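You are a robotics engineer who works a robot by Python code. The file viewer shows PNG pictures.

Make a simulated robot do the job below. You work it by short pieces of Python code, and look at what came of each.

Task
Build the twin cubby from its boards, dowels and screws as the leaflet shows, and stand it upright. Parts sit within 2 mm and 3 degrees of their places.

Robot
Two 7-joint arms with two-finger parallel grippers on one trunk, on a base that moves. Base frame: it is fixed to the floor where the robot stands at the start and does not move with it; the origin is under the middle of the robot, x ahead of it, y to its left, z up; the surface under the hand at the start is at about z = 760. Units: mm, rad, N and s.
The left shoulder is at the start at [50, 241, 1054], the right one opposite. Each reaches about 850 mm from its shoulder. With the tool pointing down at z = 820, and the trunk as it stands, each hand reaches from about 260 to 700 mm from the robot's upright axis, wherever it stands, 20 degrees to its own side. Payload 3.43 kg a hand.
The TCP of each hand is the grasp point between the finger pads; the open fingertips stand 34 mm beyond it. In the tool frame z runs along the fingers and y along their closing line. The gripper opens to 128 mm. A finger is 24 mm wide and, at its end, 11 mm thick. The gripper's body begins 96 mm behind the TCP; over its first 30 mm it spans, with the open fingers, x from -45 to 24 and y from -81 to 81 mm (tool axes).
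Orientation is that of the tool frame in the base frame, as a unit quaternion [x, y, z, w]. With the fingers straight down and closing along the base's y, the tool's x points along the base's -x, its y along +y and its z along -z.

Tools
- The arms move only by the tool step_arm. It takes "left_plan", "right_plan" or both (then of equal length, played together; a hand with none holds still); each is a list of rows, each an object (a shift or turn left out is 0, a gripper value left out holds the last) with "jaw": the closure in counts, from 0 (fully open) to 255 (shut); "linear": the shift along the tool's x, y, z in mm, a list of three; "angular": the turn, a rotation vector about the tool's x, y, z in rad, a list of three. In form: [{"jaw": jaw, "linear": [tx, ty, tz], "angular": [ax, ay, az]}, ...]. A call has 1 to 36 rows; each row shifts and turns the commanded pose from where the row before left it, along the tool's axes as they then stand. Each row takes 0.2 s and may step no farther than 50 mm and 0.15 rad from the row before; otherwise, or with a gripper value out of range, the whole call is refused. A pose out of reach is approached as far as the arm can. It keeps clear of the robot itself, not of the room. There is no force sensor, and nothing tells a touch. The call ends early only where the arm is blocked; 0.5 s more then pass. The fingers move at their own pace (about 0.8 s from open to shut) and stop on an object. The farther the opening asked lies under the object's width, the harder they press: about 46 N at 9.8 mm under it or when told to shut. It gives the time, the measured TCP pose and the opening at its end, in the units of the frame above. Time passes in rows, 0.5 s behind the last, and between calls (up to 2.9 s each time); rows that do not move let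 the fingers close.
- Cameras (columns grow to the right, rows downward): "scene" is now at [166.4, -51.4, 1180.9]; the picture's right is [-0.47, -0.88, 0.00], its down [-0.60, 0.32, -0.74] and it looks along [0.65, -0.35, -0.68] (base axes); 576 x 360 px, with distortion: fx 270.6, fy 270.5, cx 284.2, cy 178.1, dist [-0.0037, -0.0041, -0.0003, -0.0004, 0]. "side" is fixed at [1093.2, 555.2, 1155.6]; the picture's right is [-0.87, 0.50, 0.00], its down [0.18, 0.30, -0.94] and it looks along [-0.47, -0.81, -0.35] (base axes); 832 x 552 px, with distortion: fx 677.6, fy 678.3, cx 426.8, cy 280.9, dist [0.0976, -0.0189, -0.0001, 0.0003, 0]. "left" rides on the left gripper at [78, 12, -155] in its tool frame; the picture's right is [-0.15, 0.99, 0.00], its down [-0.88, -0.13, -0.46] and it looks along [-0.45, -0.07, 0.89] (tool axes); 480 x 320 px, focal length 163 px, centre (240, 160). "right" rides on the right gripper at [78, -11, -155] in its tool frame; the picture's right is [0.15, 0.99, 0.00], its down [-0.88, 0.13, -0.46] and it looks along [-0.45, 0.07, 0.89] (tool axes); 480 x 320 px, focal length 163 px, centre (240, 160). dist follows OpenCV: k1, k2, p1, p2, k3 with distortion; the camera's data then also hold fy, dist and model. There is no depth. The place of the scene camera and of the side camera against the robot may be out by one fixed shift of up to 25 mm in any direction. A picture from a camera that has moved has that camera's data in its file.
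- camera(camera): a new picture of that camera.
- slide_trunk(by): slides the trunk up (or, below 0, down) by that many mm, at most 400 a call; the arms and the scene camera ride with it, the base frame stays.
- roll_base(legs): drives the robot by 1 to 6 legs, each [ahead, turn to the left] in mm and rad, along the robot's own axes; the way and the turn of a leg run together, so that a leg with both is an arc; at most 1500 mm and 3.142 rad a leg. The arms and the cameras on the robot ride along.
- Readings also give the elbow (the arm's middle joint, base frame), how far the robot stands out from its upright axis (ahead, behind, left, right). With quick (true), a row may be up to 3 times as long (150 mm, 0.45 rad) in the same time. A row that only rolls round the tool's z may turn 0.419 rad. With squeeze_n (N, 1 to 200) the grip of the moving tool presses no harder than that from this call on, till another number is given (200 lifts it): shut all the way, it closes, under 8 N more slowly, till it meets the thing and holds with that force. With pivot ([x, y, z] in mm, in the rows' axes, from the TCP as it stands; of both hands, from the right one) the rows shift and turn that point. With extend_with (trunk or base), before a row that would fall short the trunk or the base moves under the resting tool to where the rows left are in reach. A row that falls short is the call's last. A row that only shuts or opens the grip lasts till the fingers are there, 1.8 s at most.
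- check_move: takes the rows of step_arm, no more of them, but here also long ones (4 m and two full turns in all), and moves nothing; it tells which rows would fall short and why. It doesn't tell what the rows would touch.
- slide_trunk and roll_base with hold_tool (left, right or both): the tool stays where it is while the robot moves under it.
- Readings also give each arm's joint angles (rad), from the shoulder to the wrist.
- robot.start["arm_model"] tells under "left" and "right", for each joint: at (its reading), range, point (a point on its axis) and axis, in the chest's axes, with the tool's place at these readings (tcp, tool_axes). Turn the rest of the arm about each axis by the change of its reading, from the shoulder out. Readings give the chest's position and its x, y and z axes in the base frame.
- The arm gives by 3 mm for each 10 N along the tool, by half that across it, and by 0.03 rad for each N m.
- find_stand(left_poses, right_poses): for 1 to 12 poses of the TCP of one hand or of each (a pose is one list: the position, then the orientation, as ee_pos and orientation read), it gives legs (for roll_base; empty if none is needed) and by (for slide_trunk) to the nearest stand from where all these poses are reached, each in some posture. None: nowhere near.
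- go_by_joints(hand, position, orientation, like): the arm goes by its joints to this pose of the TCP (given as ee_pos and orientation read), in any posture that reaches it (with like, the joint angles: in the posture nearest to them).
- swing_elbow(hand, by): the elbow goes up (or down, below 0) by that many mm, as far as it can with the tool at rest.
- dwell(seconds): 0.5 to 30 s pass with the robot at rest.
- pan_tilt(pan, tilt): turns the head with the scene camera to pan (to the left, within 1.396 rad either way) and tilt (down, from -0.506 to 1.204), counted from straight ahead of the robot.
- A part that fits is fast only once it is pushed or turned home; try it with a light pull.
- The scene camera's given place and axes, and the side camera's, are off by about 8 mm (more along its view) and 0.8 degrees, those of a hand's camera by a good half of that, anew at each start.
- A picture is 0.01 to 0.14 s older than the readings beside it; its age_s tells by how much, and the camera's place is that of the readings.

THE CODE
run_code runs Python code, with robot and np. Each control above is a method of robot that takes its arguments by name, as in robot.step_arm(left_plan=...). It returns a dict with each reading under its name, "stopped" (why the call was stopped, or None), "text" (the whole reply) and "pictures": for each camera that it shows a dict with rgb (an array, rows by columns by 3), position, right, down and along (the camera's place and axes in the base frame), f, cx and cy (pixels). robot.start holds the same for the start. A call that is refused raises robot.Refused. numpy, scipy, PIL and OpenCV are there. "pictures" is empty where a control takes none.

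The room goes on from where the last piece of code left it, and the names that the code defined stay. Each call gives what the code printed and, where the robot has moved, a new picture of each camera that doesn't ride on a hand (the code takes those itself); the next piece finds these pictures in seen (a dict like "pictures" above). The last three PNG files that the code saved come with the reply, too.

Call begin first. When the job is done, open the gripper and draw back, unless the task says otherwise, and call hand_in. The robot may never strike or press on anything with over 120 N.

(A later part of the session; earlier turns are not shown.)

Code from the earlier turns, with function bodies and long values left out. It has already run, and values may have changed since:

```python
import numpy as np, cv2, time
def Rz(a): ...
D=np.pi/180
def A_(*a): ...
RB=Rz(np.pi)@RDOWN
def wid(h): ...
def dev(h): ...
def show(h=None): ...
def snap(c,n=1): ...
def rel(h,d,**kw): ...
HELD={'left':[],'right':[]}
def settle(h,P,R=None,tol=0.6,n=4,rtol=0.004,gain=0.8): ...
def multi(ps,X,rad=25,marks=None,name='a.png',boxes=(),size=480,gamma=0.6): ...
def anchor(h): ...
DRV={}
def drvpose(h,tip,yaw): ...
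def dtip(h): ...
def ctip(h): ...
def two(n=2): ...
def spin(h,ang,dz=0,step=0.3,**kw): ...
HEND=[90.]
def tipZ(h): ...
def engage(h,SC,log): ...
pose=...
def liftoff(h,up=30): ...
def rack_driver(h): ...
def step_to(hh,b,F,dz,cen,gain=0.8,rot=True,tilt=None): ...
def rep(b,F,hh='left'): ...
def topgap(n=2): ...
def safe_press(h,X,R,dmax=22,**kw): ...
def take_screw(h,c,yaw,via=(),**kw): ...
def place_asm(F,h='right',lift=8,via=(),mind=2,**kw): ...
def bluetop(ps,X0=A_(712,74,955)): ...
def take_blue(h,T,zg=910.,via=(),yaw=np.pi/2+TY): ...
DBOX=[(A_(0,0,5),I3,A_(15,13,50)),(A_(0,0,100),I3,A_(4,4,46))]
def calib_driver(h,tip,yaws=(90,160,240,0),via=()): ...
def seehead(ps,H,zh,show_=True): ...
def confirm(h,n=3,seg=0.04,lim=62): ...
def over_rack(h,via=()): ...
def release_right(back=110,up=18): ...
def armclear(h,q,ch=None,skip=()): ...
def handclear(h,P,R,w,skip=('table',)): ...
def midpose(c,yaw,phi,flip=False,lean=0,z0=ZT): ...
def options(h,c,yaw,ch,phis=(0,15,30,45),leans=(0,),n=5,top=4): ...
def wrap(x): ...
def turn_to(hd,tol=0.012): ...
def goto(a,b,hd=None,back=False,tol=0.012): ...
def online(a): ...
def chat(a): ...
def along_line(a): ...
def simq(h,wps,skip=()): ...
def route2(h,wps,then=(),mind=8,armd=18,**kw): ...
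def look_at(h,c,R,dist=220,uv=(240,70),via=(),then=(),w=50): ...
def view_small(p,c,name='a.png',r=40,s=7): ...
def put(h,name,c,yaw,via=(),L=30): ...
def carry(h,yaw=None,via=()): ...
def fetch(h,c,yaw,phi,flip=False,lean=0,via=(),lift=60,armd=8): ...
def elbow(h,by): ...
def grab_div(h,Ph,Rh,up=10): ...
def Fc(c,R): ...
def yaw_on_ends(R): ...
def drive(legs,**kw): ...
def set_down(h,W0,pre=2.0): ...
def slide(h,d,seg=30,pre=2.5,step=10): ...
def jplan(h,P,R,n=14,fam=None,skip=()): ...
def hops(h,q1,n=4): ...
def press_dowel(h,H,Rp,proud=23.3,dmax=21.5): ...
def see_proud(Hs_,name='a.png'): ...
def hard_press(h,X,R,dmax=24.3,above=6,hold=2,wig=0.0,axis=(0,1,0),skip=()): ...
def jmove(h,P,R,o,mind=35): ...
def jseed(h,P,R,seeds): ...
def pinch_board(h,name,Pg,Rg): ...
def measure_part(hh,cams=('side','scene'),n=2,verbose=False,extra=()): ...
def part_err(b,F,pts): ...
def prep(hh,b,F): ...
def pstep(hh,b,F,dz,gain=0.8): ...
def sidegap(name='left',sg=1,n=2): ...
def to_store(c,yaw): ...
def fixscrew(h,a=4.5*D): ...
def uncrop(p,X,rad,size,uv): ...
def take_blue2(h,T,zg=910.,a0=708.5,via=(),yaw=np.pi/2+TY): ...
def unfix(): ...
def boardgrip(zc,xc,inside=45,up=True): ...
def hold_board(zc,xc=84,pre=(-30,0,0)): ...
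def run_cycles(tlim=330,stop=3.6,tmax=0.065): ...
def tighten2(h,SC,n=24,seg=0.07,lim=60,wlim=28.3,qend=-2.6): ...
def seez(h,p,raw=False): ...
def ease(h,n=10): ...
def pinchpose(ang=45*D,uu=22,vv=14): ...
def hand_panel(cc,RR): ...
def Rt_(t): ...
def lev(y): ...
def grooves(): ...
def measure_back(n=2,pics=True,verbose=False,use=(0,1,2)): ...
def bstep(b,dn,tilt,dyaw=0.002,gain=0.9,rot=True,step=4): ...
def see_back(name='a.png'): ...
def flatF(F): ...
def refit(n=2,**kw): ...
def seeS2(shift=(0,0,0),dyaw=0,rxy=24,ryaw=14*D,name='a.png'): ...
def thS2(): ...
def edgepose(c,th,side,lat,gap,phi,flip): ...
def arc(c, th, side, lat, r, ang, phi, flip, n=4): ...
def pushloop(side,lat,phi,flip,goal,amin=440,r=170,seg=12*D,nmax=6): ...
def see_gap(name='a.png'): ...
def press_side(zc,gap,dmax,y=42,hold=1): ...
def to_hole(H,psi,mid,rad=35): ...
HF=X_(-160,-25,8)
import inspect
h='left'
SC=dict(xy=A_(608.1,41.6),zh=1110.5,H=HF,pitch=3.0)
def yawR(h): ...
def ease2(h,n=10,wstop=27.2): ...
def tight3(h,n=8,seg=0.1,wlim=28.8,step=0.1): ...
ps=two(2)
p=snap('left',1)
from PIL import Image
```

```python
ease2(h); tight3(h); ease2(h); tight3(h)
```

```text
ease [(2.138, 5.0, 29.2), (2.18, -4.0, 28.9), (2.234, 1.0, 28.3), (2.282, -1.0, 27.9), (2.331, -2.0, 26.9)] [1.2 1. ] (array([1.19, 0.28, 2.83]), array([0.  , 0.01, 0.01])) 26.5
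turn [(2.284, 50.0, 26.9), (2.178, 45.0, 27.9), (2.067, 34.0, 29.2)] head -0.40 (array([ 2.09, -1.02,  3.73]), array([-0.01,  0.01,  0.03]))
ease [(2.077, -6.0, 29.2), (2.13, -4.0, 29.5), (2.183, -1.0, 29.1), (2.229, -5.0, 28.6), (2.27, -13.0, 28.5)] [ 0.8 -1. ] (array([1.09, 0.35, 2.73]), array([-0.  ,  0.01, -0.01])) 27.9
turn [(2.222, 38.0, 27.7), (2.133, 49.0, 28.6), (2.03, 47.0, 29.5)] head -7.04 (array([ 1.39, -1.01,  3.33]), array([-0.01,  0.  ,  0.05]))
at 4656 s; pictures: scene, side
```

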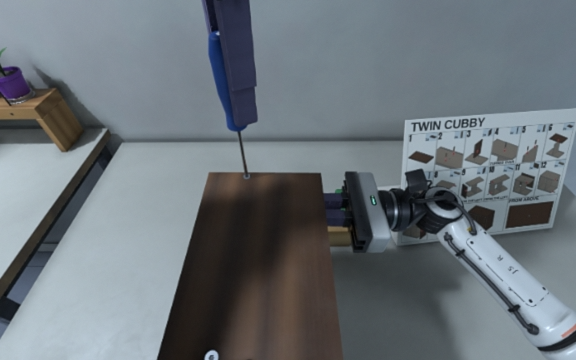

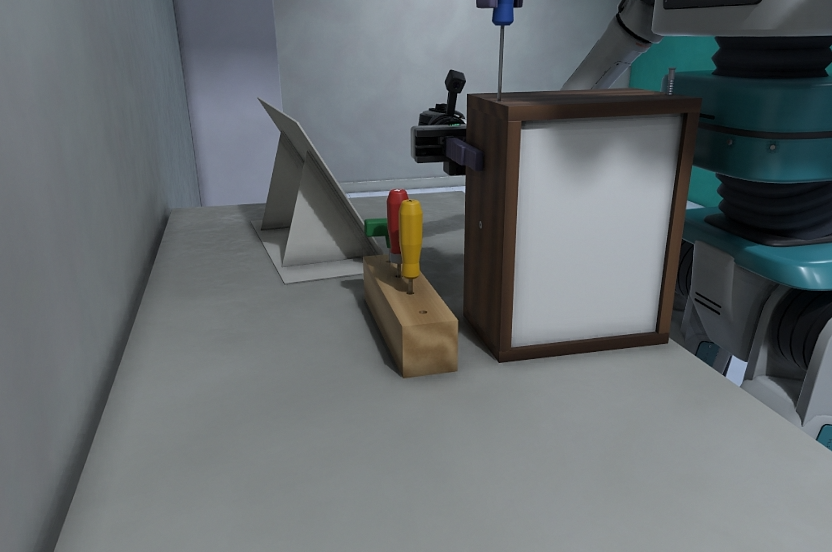

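```python
ease2(h); spin(h,-0.03); liftoff(h,up=30); anchor(h); show()
ps=two(2); print(dtip(h),seez(h,ps[0],raw=True),HEND)
multi(ps,A_(*SC['xy'],SC['zh']+14),30,name='b.png',size=400,marks=[A_(*SC['xy'],SC['zh']),dtip(h)])
p=snap('left',1); Image.fromarray(p['rgb'].astype(np.uint8)).resize((960,640)).save('c.png')
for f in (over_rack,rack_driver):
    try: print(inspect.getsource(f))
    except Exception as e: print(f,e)
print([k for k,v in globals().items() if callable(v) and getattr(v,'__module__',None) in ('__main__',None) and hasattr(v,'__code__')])
```

```text
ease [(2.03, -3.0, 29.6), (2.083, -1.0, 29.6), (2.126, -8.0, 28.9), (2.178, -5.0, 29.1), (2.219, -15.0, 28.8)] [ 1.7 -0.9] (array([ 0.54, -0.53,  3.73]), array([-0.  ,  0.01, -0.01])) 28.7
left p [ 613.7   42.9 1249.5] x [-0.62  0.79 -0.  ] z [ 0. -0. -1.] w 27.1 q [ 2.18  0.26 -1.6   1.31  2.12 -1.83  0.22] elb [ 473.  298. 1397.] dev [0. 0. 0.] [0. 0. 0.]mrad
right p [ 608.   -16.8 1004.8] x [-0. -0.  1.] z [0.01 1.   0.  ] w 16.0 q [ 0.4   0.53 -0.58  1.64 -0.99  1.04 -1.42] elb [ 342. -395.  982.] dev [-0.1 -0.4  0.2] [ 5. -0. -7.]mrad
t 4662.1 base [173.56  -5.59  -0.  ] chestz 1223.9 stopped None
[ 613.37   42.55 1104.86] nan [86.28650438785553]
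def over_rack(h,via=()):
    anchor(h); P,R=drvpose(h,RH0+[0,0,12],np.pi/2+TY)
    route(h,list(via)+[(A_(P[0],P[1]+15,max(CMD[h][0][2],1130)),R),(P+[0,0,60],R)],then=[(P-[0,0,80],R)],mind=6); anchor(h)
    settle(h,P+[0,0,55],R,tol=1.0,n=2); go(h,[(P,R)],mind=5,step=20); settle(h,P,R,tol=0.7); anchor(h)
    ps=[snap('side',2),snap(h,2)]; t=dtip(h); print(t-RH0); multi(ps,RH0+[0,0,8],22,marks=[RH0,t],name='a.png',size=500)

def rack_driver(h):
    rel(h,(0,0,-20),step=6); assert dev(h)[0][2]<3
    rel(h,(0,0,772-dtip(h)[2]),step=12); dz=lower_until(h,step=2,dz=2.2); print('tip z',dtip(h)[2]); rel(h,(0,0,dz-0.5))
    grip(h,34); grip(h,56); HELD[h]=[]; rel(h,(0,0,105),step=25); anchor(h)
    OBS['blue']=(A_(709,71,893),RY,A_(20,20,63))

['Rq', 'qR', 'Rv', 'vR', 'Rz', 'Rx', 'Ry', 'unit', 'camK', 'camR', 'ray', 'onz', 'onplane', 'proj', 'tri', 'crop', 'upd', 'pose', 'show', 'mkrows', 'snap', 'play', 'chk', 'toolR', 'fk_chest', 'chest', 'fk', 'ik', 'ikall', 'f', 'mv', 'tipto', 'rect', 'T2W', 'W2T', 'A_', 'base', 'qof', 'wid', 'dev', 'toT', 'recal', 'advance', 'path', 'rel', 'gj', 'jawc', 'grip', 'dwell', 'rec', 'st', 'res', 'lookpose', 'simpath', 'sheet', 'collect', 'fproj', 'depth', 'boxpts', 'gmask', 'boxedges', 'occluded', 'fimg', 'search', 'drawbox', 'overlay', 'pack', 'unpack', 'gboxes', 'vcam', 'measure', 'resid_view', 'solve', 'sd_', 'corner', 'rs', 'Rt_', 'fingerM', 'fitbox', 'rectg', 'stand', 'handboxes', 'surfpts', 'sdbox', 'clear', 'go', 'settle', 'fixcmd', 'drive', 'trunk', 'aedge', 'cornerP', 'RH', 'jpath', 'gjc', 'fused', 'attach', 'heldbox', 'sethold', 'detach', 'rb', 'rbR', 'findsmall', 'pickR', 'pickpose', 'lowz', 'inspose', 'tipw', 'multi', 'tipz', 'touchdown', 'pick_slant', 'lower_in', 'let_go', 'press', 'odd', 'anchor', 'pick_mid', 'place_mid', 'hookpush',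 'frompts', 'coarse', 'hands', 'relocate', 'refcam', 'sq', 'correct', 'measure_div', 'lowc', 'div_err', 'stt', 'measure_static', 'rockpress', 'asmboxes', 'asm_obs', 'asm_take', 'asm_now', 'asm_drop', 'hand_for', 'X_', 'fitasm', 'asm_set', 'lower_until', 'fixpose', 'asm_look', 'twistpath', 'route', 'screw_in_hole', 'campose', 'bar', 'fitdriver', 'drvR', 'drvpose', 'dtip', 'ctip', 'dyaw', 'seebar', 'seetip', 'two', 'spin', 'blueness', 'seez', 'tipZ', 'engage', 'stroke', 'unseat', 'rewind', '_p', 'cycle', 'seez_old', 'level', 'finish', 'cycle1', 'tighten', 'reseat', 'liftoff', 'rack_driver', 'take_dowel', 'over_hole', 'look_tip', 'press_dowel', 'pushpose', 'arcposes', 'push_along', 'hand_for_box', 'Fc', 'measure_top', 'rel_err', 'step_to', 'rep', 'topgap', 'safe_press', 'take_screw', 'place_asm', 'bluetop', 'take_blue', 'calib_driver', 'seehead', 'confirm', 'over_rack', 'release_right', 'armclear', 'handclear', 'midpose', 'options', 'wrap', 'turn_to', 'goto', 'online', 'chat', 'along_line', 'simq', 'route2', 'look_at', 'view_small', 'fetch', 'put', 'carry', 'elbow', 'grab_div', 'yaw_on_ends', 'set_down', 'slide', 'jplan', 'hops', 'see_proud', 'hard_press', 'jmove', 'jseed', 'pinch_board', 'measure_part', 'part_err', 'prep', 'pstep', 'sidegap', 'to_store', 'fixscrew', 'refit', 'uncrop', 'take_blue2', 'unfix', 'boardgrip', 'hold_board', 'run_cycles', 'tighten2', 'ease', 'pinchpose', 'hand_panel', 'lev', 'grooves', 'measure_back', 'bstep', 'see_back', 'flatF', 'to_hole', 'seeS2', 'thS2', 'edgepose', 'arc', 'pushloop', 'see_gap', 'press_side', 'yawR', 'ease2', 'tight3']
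at 4662 s; pictures: scene, side, b.png, c.png
```

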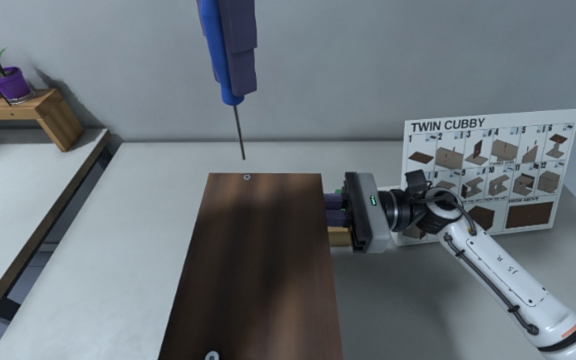

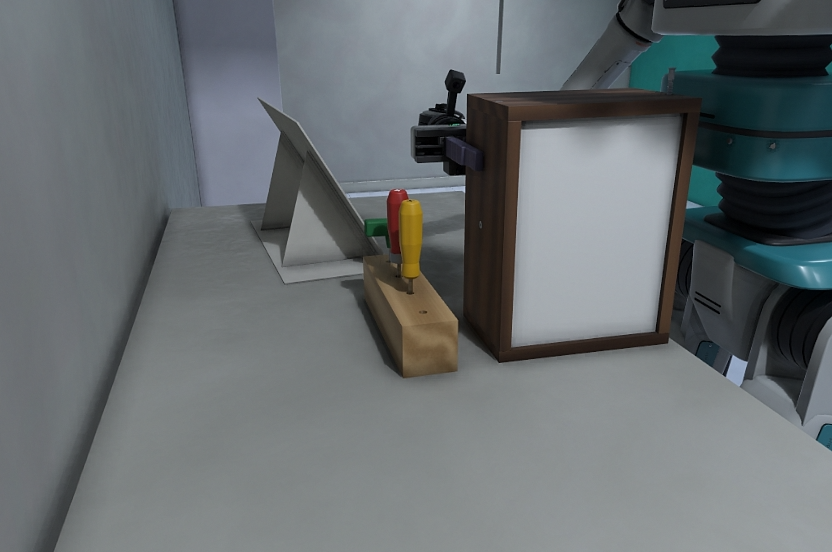

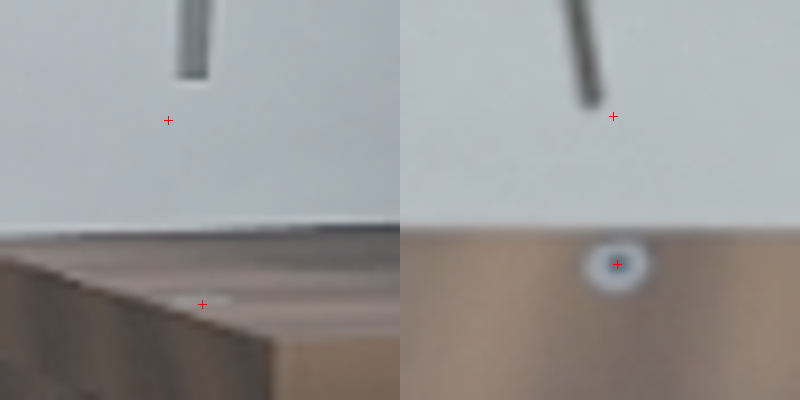

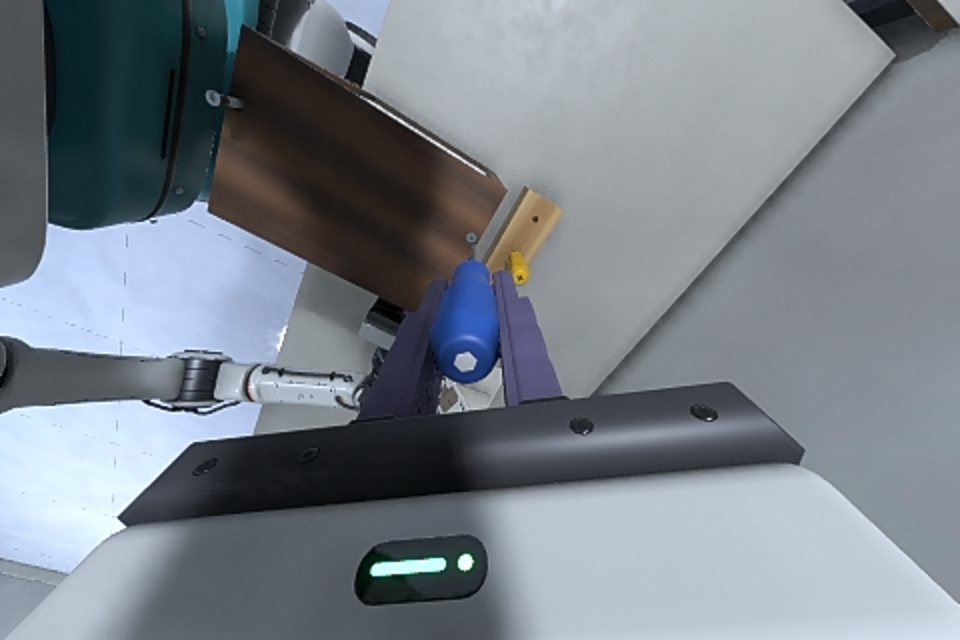

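```python
DRV[h]=(A_(4.4,-0.2,138.3),A_(0,0,1.))
HELD[h]=[(A_(4,0,-2),np.eye(3),A_(15,13,50)),(A_(4,0,93),np.eye(3),A_(4,4,46))]
DP=calib_driver(h,A_(622,60,1092),yaws=(128,220,30))
print([ (round(float(seez(h,DP[-1][1],raw=True)),2))],HEND); show()
```

```text
driver [ 3.26 -0.73 -1.69 -0.17 -0.45  0.  ] res 0.11 [[-0.0, 0.0, 0.1, 0.0, -0.1, 0.0, -0.1, -0.2], [-0.1, -0.1, -0.1, -0.1, 0.2, 0.1, -0.2, -0.1], [0.0, 0.1, 0.1, 0.1, 0.3, 0.2, -0.2, 0.1]]
(array([  3.26,  -0.73, 138.3 ]), array([-0.02, -0.  ,  1.  ]))
[85.29] [86.28650438785553]
left p [ 617.2   58.5 1230.6] x [0.87 0.5  0.  ] z [ 0.  0. -1.] w 26.9 q [ 2.13  0.31 -1.58  1.38  2.06 -1.82 -1.48] elb [ 479.  313. 1381.] dev [-1.5  0.5  2.3] [ 1. -4. -3.]mrad
right p [ 608.   -16.5 1004.6] x [0. 0. 1.] z [0. 1. 0.] w 16.0 q [ 0.41  0.53 -0.58  1.64 -0.99  1.04 -1.42] elb [ 342. -394.  981.] dev [-0.  -0.2  0. ] [ 2.  0. -6.]mrad
t 4673.9 base [173.56  -5.59  -0.  ] chestz 1223.5 stopped None
at 4674 s; pictures: scene, side
```

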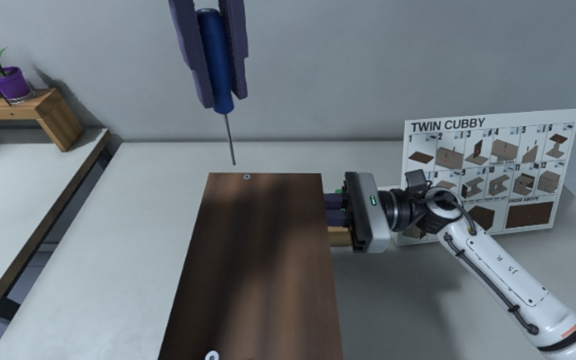

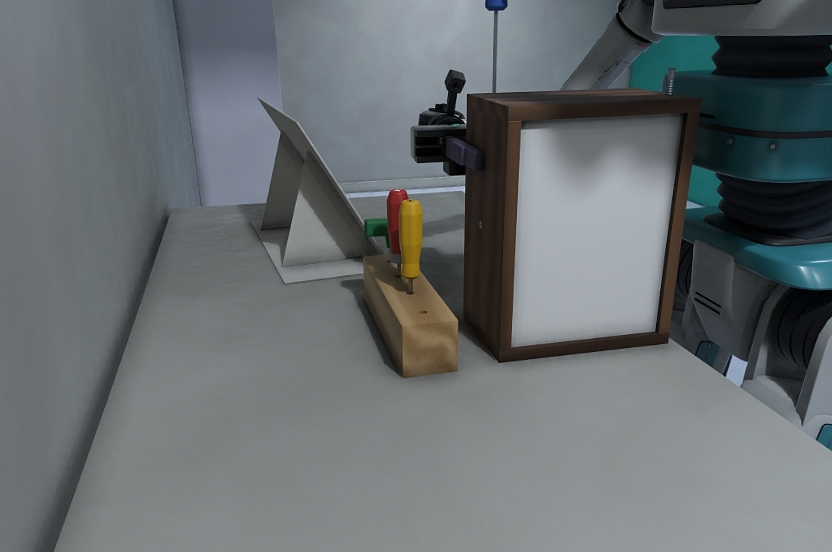

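```python
DRV[h]=(DRV[h][0]+DRV[h][1]*1.0,DRV[h][1]); anchor(h)
rel(h,(0,0,25)); anchor(h)
over_rack(h,via=[(A_(660,200,1250),Rz(70*D)@RB),(A_(690,220,1150),Rz(90*D)@RB)]); show()
```

```text
[ 0.68 -0.7  10.85]
left p [710.4  65.9 979.8] x [-0.01  1.    0.01] z [ 0.    0.01 -1.  ] w 26.9 q [ 1.79  0.24 -1.96  1.26  1.88 -1.33 -0.61] elb [ 521.  291. 1280.] dev [0. 0. 0.] [0. 0. 0.]mrad
right p [ 608.   -16.5 1004.4] x [-0. -0.  1.] z [0.01 1.   0.  ] w 16.0 q [ 0.41  0.53 -0.58  1.64 -0.99  1.04 -1.42] elb [ 345. -396.  980.] dev [-0.  -0.2 -0.2] [ 3. -1. -9.]mrad
t 4683.4 base [173.56  -5.59  -0.  ] chestz 1223.5 stopped None
at 4683 s; pictures: scene, side, a.png
```

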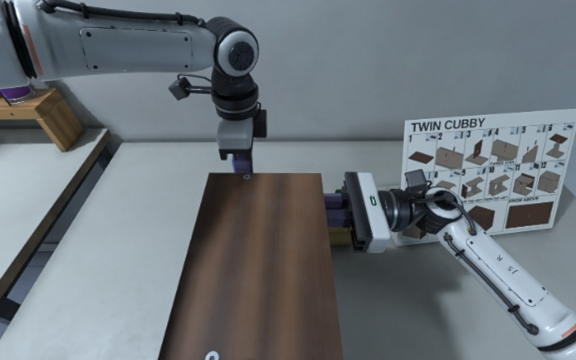

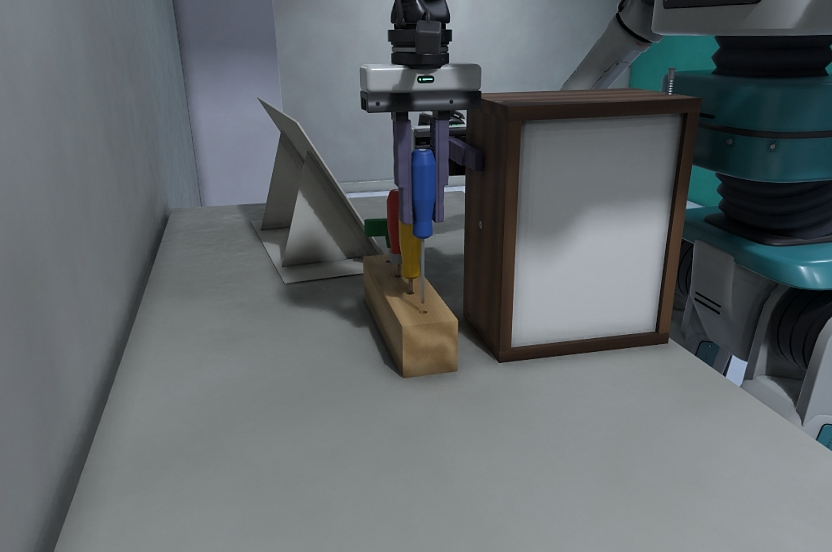

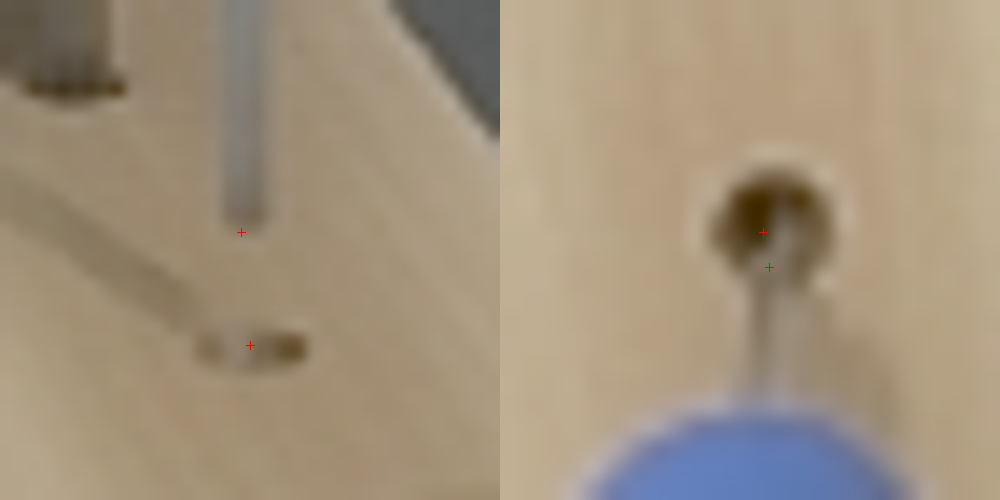

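```python
rack_driver(h); show()
ps=[snap('side',2),snap(h,2)]; T=bluetop(ps); print(T)
multi(ps,A_(710,72,950),30,marks=[T[0] if isinstance(T,tuple) else T],name='a.png',size=400)
```

```text
tip z 764.2927675417153
left p [ 709.8   65.  1010.1] x [-0.01  1.    0.02] z [ 0.    0.02 -1.  ] w 56.1 q [ 1.83  0.24 -1.93  1.26  1.9  -1.39 -0.61] elb [ 521.  287. 1297.] dev [0. 0. 0.] [0. 0. 0.]mrad
right p [ 608.1  -16.5 1004.5] x [0. 0. 1.] z [0. 1. 0.] w 16.0 q [ 0.4   0.53 -0.57  1.64 -1.    1.04 -1.42] elb [ 341. -392.  982.] dev [ 0.1 -0.2 -0.1] [ 2.  0. -6.]mrad
t 4692.3 base [173.65  -5.56  -0.  ] chestz 1226.4 stopped None
(array([710.88,  71.91, 954.9 ]), [array([-0.49, -0.  ]), array([-0.43, -0.04])])
at 4692 s; pictures: scene, side, a.png
```

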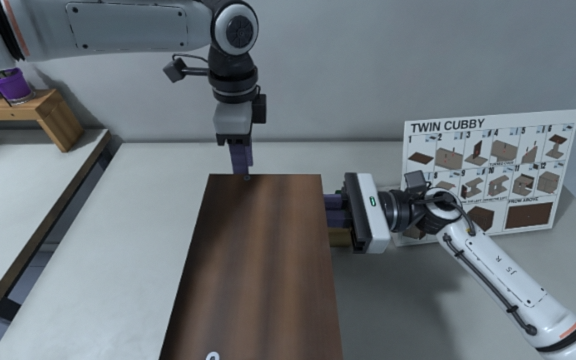

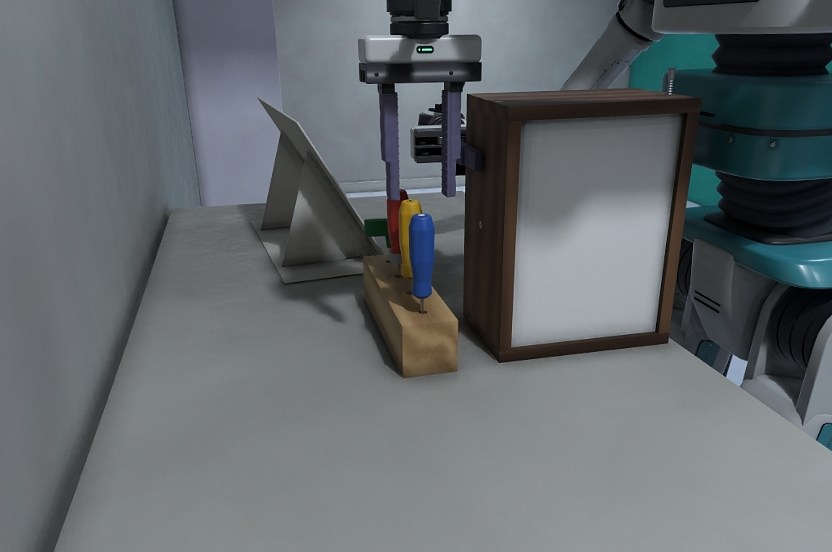

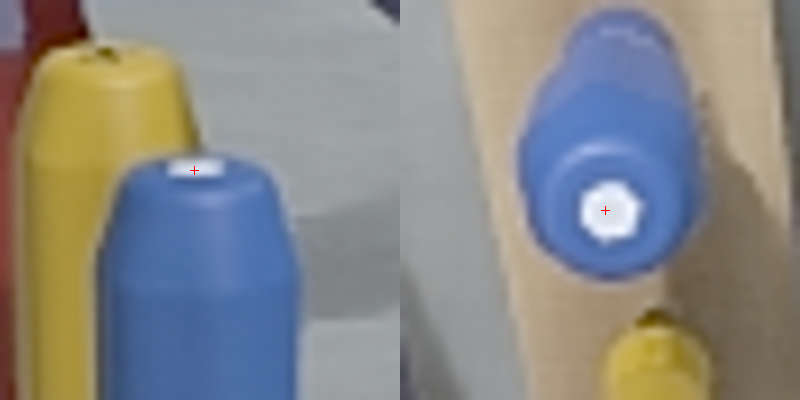

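```python
P,R,up=take_blue2(h,T[0],zg=910.,a0=709.5); anchor(h)
assert 25<wid(h)<28
DRV[h]=(A_(0,0,145.),A_(0,0,1.)); 
rel(h,(0,0,90),step=20); anchor(h); HELD[h]=list(DBOX); show()
ps=[snap('side',2),snap(h,2)]; print(seez(h,ps[0],raw=True),HEND)
multi(ps,dtip(h),25,marks=[dtip(h)],name='a.png',size=400)
```

```text
w 26.8 (array([-0.41, -0.01,  0.  ]), array([-0.01,  0.  , -0.  ]))
left p [ 709.8   73.6 1002.1] x [-0.01  1.   -0.01] z [ 0.   -0.01 -1.  ] w 26.8 q [ 1.83  0.27 -1.95  1.28  1.91 -1.36 -0.62] elb [ 516.  303. 1293.] dev [0. 0. 0.] [0. 0. 0.]mrad
right p [ 608.2  -16.5 1004.5] x [0. 0. 1.] z [0. 1. 0.] w 16.0 q [ 0.41  0.53 -0.57  1.65 -1.    1.04 -1.41] elb [ 340. -395.  976.] dev [ 0.2 -0.2 -0.1] [ 2.  0. -6.]mrad
t 4703.1 base [173.56  -5.59  -0.  ] chestz 1221.6 stopped None
83.00599431991577 [86.28650438785553]
at 4703 s; pictures: scene, side, a.png
```

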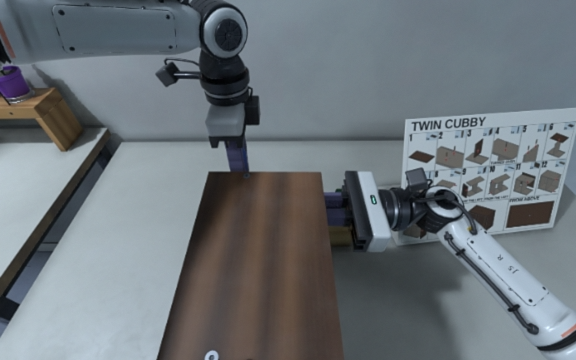

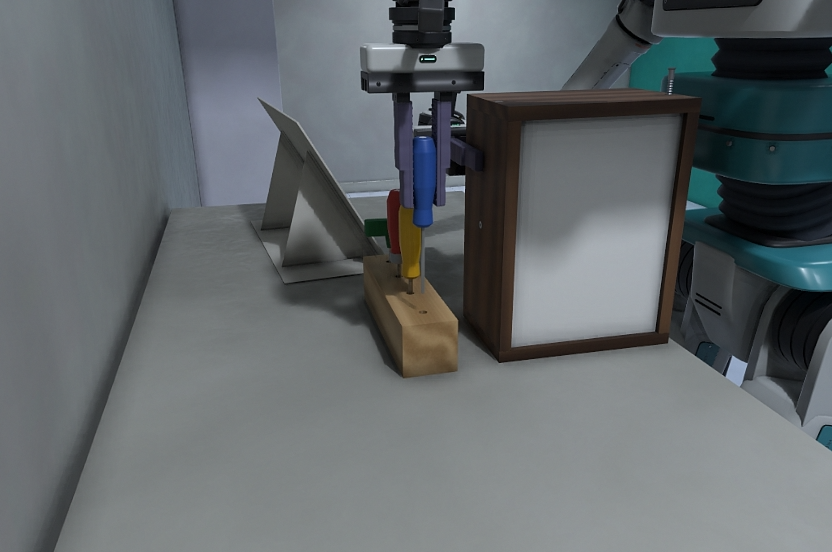

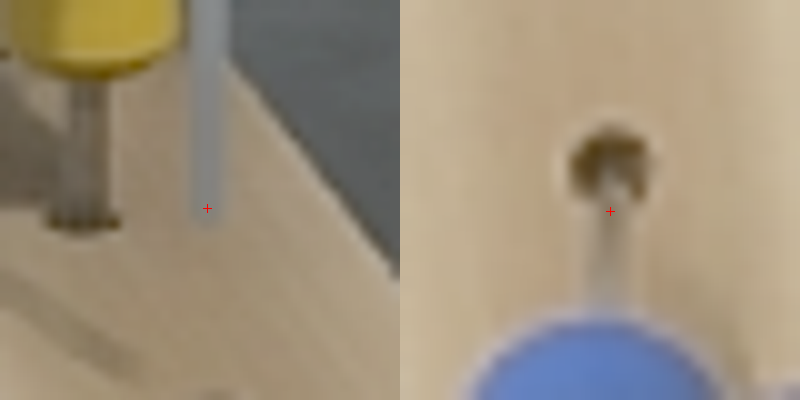

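```python
DRV[h]=(A_(0,0,147.5),A_(0,0,1.))
DP=calib_driver(h,A_(622,60,1094),yaws=(100,210,20),via=[(A_(709,85,1130),Rz(90*D)@RB),(A_(690,200,1200),Rz(90*D)@RB),(A_(660,180,1265),Rz(100*D)@RB),(A_(625,70,1265),Rz(100*D)@RB)])
s_=seez(h,DP[-1][1],raw=True); print(s_,HEND); show()
```

```text
driver [ 2.32 -0.29  0.69  0.2  -0.16 -0.04] res 0.19 [[0.4, 0.3, 0.3, 0.3, 0.2, 0.2, -0.2, 0.1], [-0.2, -0.1, -0.3, -0.2, -0.0, -0.2, -0.4, -0.5], [-0.1, -0.2, -0.1, -0.1, 0.3, 0.3, 0.1, -0.0]]
(array([  2.32,  -0.29, 147.5 ]), array([0.01, 0.  , 1.  ]))
89.40483283996582 [86.28650438785553]
left p [ 622.5   56.1 1238.6] x [0.94 0.34 0.  ] z [ 0.    0.01 -1.  ] w 26.7 q [ 2.13  0.29 -1.57  1.32  2.06 -1.85 -1.68] elb [ 481.  304. 1384.] dev [ 0.8 -3.4 -2.3] [ 4. -1.  0.]mrad
right p [ 608.3  -16.6 1004.3] x [-0. -0.  1.] z [0. 1. 0.] w 16.0 q [ 0.4   0.53 -0.57  1.64 -1.    1.04 -1.42] elb [ 339. -391.  983.] dev [ 0.2 -0.3 -0.3] [ 4. -1. -6.]mrad
t 4718.0 base [173.56  -5.59  -0.  ] chestz 1224.0 stopped None
at 4718 s; pictures: scene, side
```

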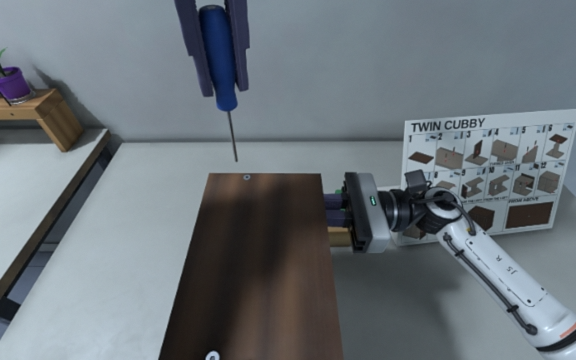

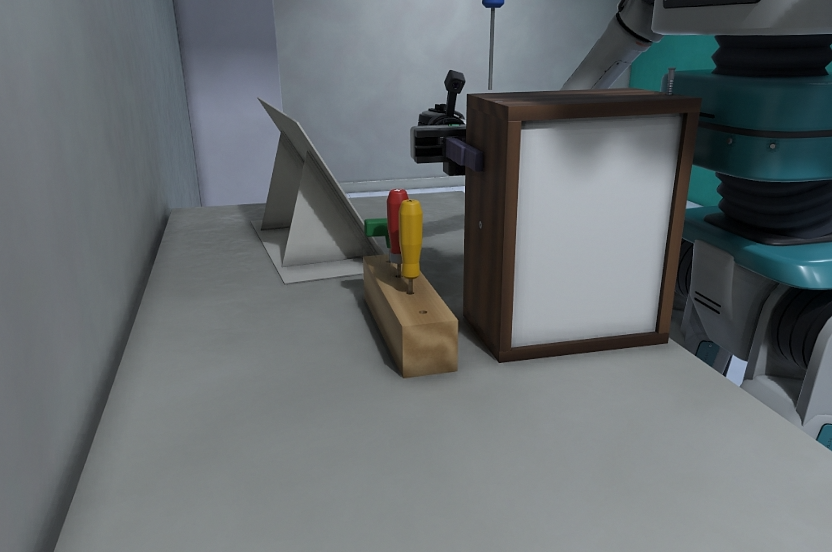

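```python
DRV[h]=(DRV[h][0]-DRV[h][1]*3.1,DRV[h][1]); anchor(h)
SC['zh']=HF[2]-0.65; SC.pop('off',None); log=[]
P,R=drvpose(h,A_(*SC['xy'],SC['zh']+8),200*D)
route2(h,[(P,R)],mind=4); settle(h,P,R); anchor(h)
ok,z=engage(h,SC,log); print(ok,z,log,SC); show()
ps=two(2); multi(ps,A_(*SC['xy'],SC['zh']),20,name='b.png',size=400,marks=[A_(*SC['xy'],SC['zh']),dtip(h)])
```

```text
arm (196, 'upper', 'asm_right') now (197, 'upper', 'asm_right') q [ 2.47  0.21 -2.07  1.4   2.47 -1.55  1.29]
True -2.533791708382978 ['e[ 0.5 -0.2] z-2.5', 'tries 0 z-2.5'] {'xy': array([607.51,  43.87]), 'zh': np.float64(1078.85), 'H': array([ 607.46,   43.8 , 1079.5 ]), 'pitch': 3.0, 'off': np.float64(0.08219789133977429)}
left p [ 609.1   43.4 1220.5] x [-0.94 -0.34 -0.01] z [ 0.01  0.   -1.  ] w 26.6 q [ 2.44  0.22 -2.05  1.42  2.43 -1.53  1.32] elb [ 428.  284. 1454.] dev [ 0.5 -0.1  0.8] [  3.  -1. -10.]mrad
right p [ 608.3  -16.6 1004.4] x [0. 0. 1.] z [0. 1. 0.] w 16.0 q [ 0.4   0.53 -0.57  1.64 -0.99  1.05 -1.42] elb [ 339. -392.  978.] dev [ 0.2 -0.3 -0.2] [ 2.  0. -6.]mrad
t 4727.2 base [173.65  -5.56  -0.  ] chestz 1225.2 stopped None
at 4727 s; pictures: scene, side, b.png
```

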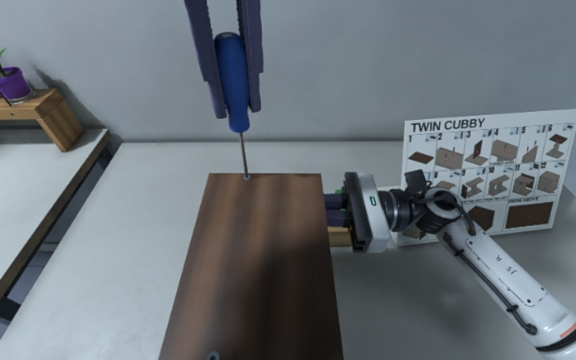

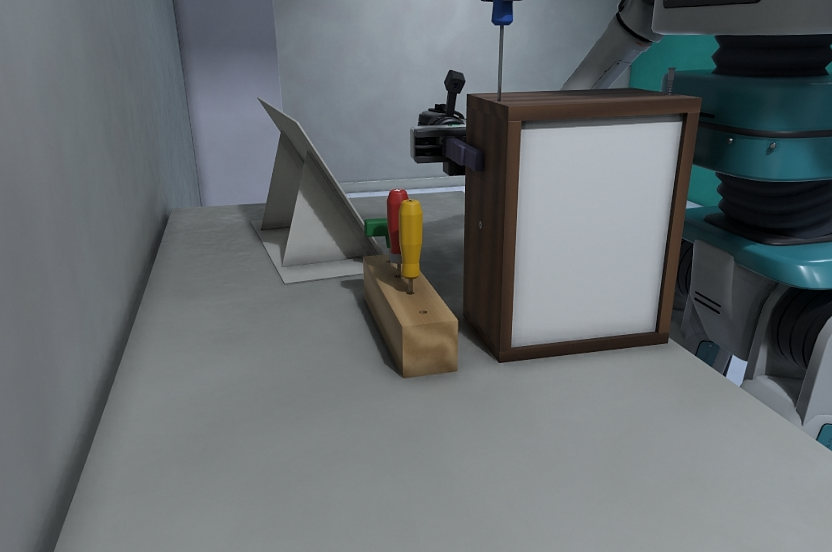

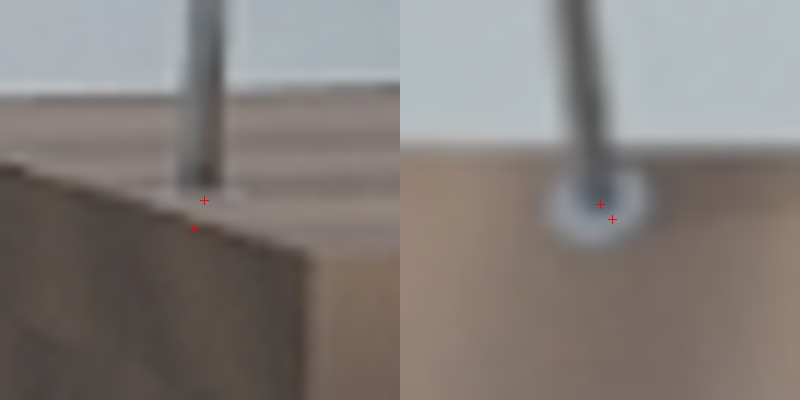

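```python
dz=(SC['zh']-2.6-5+SC['off'])-ctip(h)[2]; print('dz',dz); assert -9<dz<2
rel(h,(0,0,dz)); print(dev(h),yawR(h))
tight3(h,n=10,seg=0.08,wlim=27.9); show()
```

```text
dz -4.000000000000227
(array([0.27, 0.14, 4.76]), array([ 0.  , -0.01, -0.01])) -2.7965501712022447
turn [(-2.869, 0.0, 26.6), (-2.927, 22.0, 26.6), (-2.987, 42.0, 26.7), (-3.067, 42.0, 27.2), (3.134, 39.0, 28.1)] head -0.63 (array([0.67, 2.48, 5.46]), array([-0.  , -0.01,  0.04]))
left p [ 609.6   45.5 1221.2] x [-1.    0.01 -0.01] z [ 0.01 -0.   -1.  ] w 28.1 q [ 2.38  0.25 -1.96  1.42  2.35 -1.57  1.02] elb [ 438.  293. 1440.] dev [0.7 2.5 5.5] [-4. -5. 39.]mrad
right p [ 608.2  -16.7 1004.4] x [-0. -0.  1.] z [0. 1. 0.] w 16.0 q [ 0.4   0.53 -0.57  1.64 -0.99  1.05 -1.42] elb [ 339. -392.  978.] dev [ 0.1 -0.4 -0.2] [ 3. -1. -7.]mrad
t 4730.3 base [173.65  -5.56  -0.  ] chestz 1224.2 stopped None
at 4730 s; pictures: scene, side
```

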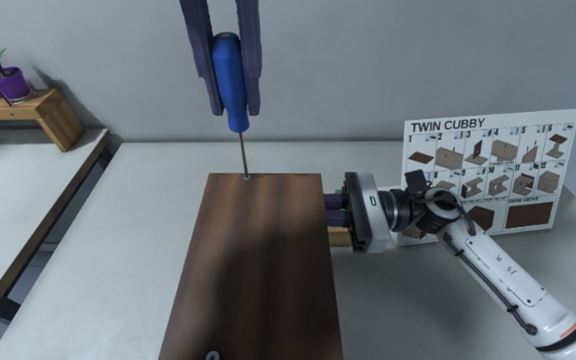

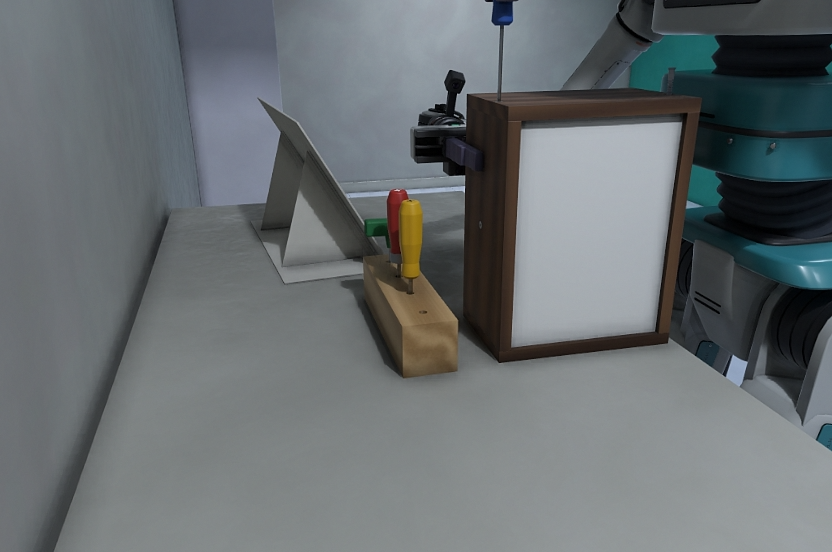

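```python
ease2(h,wstop=27.1); tight3(h,n=2,seg=0.22,wlim=27.6,step=0.25)
ease2(h,wstop=27.1); tight3(h,n=4,seg=0.08,wlim=27.7)
```

```text
ease [(-3.125, 13.0, 27.8), (-3.095, -7.0, 27.5), (-3.047, -8.0, 26.7)] [0.3 0.6] (array([-0.28,  0.11,  5.56]), array([-0.  , -0.01, -0.  ])) 26.6
turn [(3.075, 50.0, 28.8)] head -0.64 (array([0.95, 1.83, 4.56]), array([-0.01, -0.01,  0.05]))
ease [(3.087, 12.0, 28.3), (3.119, -5.0, 28.5), (-3.115, -7.0, 27.8), (-3.061, -2.0, 27.3), (-3.011, -2.0, 26.6)] [2.2 0.1] (array([0.17, 1.03, 4.36]), array([-0., -0., -0.])) 26.6
turn [(-3.055, 34.0, 26.7), (-3.117, 51.0, 27.5), (3.075, 40.0, 28.7)] head -0.68 (array([ 1.46, -0.75,  5.66]), array([-0.  , -0.01,  0.04]))
at 4739 s; pictures: scene, side
```

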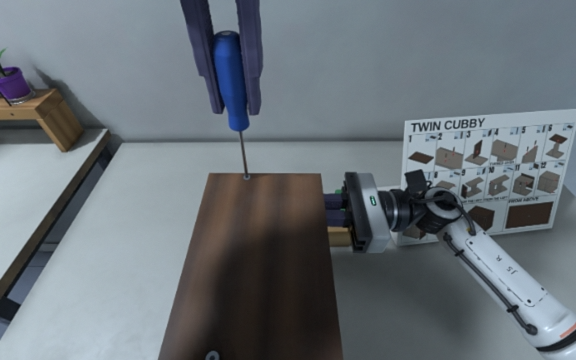

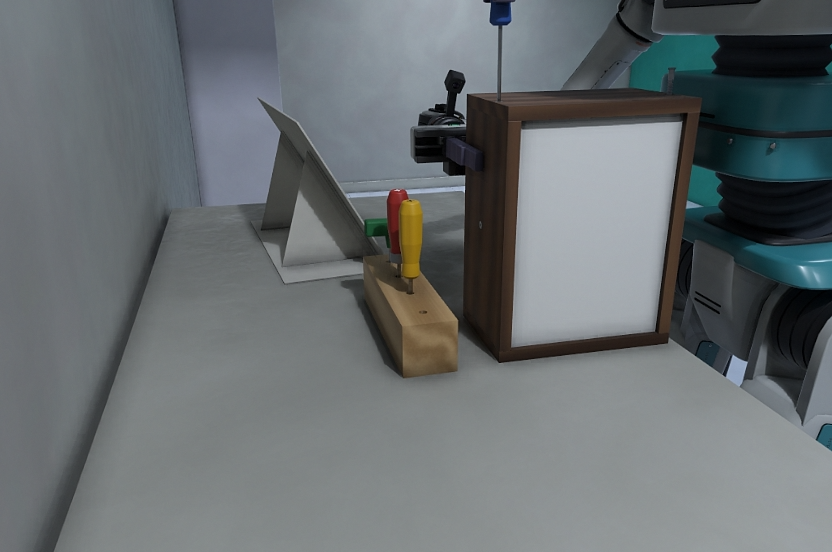

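```python
ease2(h,wstop=27.0); spin(h,-0.02); liftoff(h,up=20); anchor(h)
DP=calib_driver(h,A_(622,60,1094),yaws=(180,70,-40))
s_=seez(h,DP[-1][1],raw=True); print(s_,HEND); show()
ps=two(2); multi(ps,A_(*SC['xy'],SC['zh']),20,name='b.png',size=400)
```

```text
ease [(3.079, -6.0, 28.8), (3.129, -5.0, 28.7), (-3.107, -9.0, 28.1), (-3.057, -8.0, 28.0), (-3.005, -6.0, 27.3), (-2.963, -14.0, 27.1)] [ 2.6 -0. ] (array([-0.4 ,  1.18,  5.96]), array([-0.  , -0.  , -0.01])) 26.9
driver [ 6.2   0.22  3.21  0.08 -0.14  0.04] res 0.1 [[0.0, 0.2, -0.0, 0.0, 0.3, 0.3, 0.1, -0.0], [-0.2, -0.2, -0.1, -0.1, -0.0, -0.1, -0.2, -0.2], [0.1, 0.1, 0.1, 0.1, 0.1, -0.0, -0.1, -0.1]]
(array([  6.2 ,   0.22, 144.4 ]), array([0.03, 0.  , 1.  ]))
85.96745777130127 [86.28650438785553]
left p [ 622.8   59.6 1238.1] x [ 0.77 -0.64 -0.01] z [-0.    0.01 -1.  ] w 26.9 q [ 2.09  0.29 -1.52  1.33  2.02 -1.88 -2.71] elb [ 484.  307. 1375.] dev [ 0.8 -0.2 -0.3] [ 4.  0. -1.]mrad
right p [ 608.3  -16.6 1004.7] x [0. 0. 1.] z [-0.  1.  0.] w 16.0 q [ 0.4   0.53 -0.57  1.64 -1.    1.05 -1.42] elb [ 340. -393.  982.] dev [ 0.2 -0.3  0.1] [ 2.  0. -2.]mrad
t 4755.9 base [173.56  -5.59  -0.  ] chestz 1225.1 stopped None
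at 4756 s; pictures: scene, side, b.png
```

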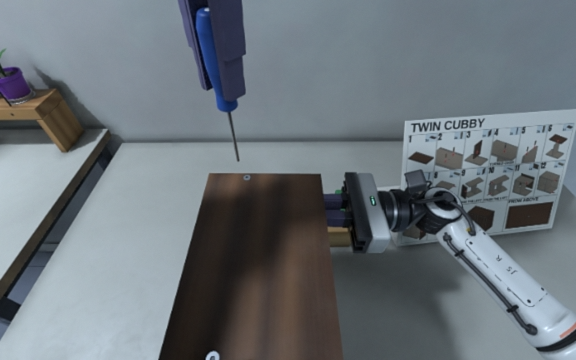

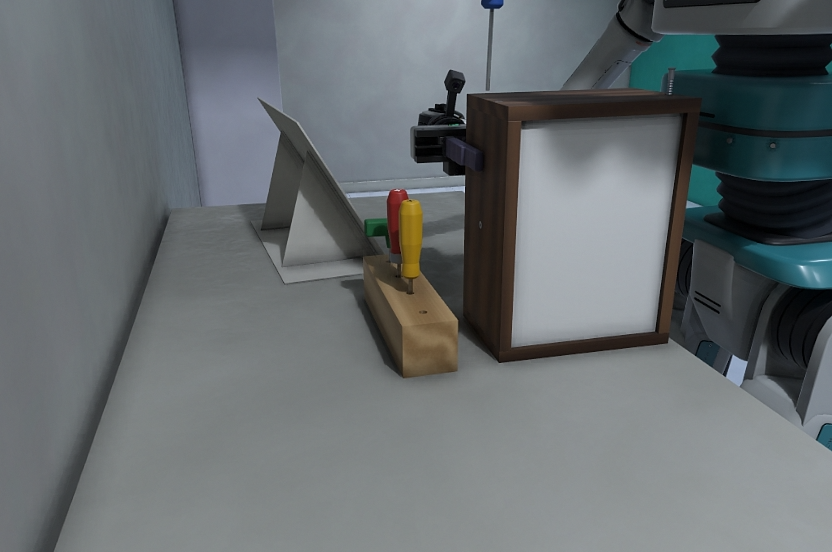

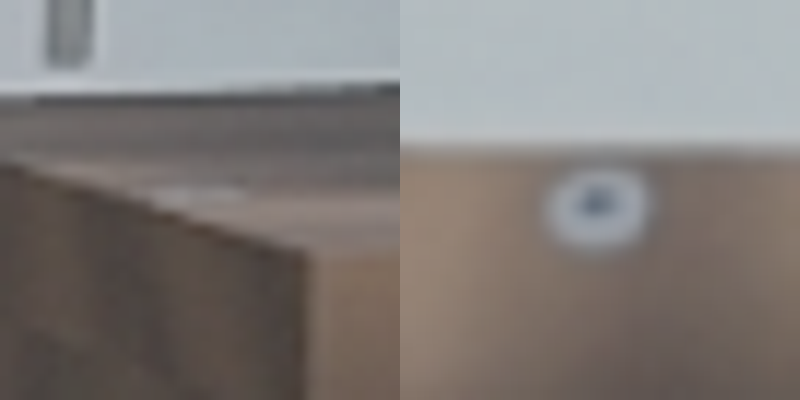

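```python
DRV[h]=(DRV[h][0]+DRV[h][1]*1.5,DRV[h][1]); anchor(h)
HELD[h]=[(A_(2,0,5),np.eye(3),A_(15,13,50)),(A_(5,0,100),np.eye(3),A_(4,4,46))]
rel(h,(0,0,25)); anchor(h)
over_rack(h,via=[(A_(640,130,1265),Rz(20*D)@RB),(A_(660,200,1250),Rz(70*D)@RB),(A_(690,220,1150),Rz(90*D)@RB)]); show()
```

```text
[-1.17  0.2  10.19]
left p [708.9  69.3 985.9] x [-0.02  1.   -0.03] z [-0.   -0.03 -1.  ] w 26.9 q [ 1.86  0.24 -2.06  1.28  2.   -1.26 -0.66] elb [ 516.  291. 1304.] dev [0. 0. 0.] [0. 0. 0.]mrad
right p [ 608.3  -16.6 1004.6] x [-0. -0.  1.] z [0. 1. 0.] w 16.0 q [ 0.4   0.53 -0.57  1.64 -1.    1.04 -1.41] elb [ 343. -394.  980.] dev [ 0.2 -0.3  0. ] [ 3. -1. -5.]mrad
t 4767.2 base [173.56  -5.59  -0.  ] chestz 1222.4 stopped None
at 4767 s; pictures: scene, side, a.png
```

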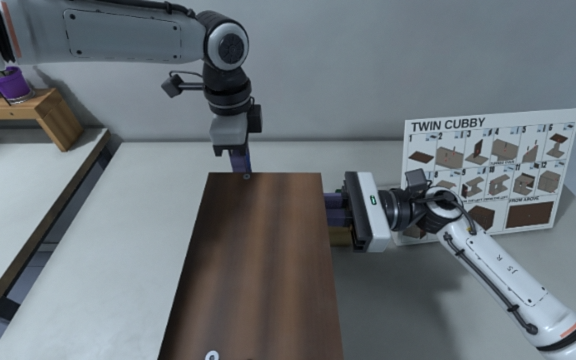

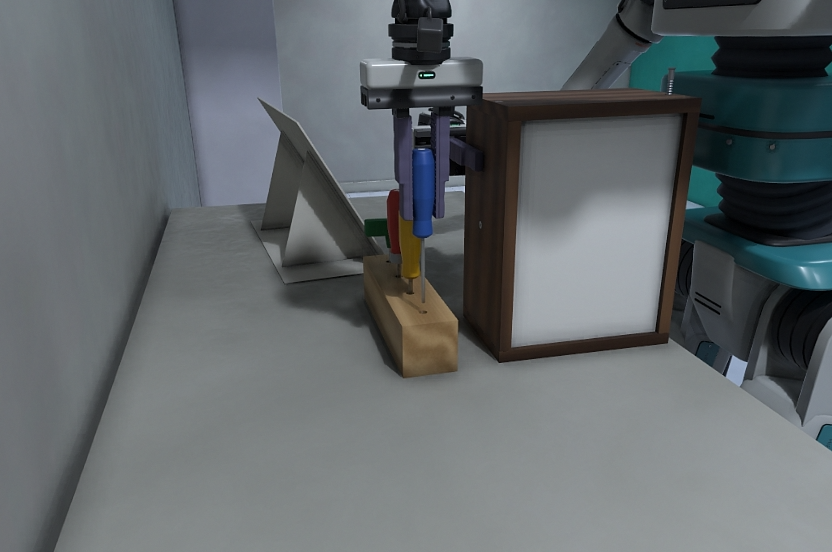

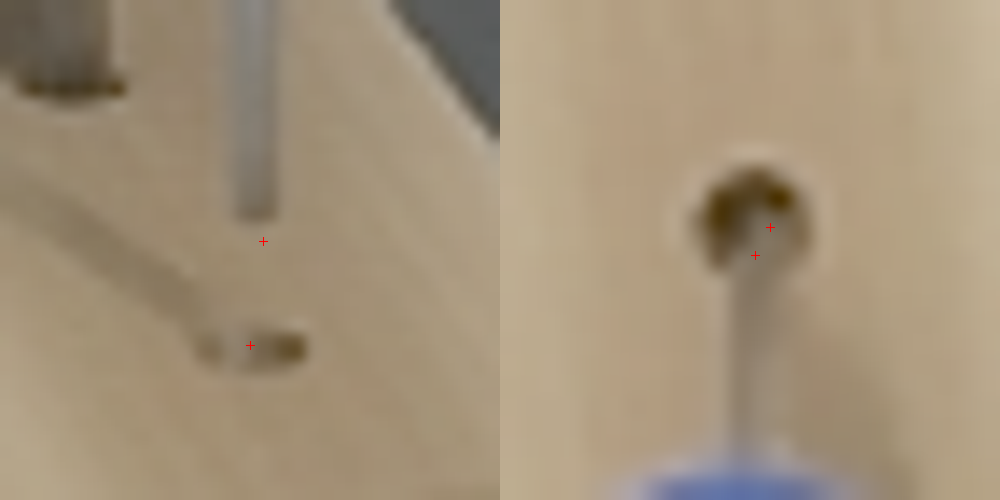

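```python
rack_driver(h)
ps=[snap('side',2),snap(h,2)]; T=bluetop(ps); print(T)
assert np.linalg.norm(T[0]-A_(710,72,955))<9 and abs(T[0][2]-955)<2
P,R,up=take_blue2(h,T[0]+A_(0,1.2,0),zg=910.,a0=709.5); anchor(h)
assert 25<wid(h)<28
DRV[h]=(A_(0,0,145.),A_(0,0,1.)); 
rel(h,(0,0,90),step=20); anchor(h); HELD[h]=list(DBOX); show()
ps=[snap('side',2),snap(h,2)]; print(seez(h,ps[0],raw=True),HEND)
multi(ps,dtip(h),25,marks=[dtip(h)],name='a.png',size=400)
```

```text
tip z 764.0873453096997
(array([702.73,  77.88, 955.22]), [array([ 0.27, -0.01]), array([0.23, 0.02])])
Traceback (most recent call last):
  File "code386", line 3, in <module>
    assert np.linalg.norm(T[0]-A_(710,72,955))<9 and abs(T[0][2]-955)<2
           ^^^^^^^^^^^^^^^^^^^^^^^^^^^^^^^^^^^^^^^^^^^^^^^^^^^^^^^^^^^^
AssertionError
at 4776 s; pictures: scene, side
```

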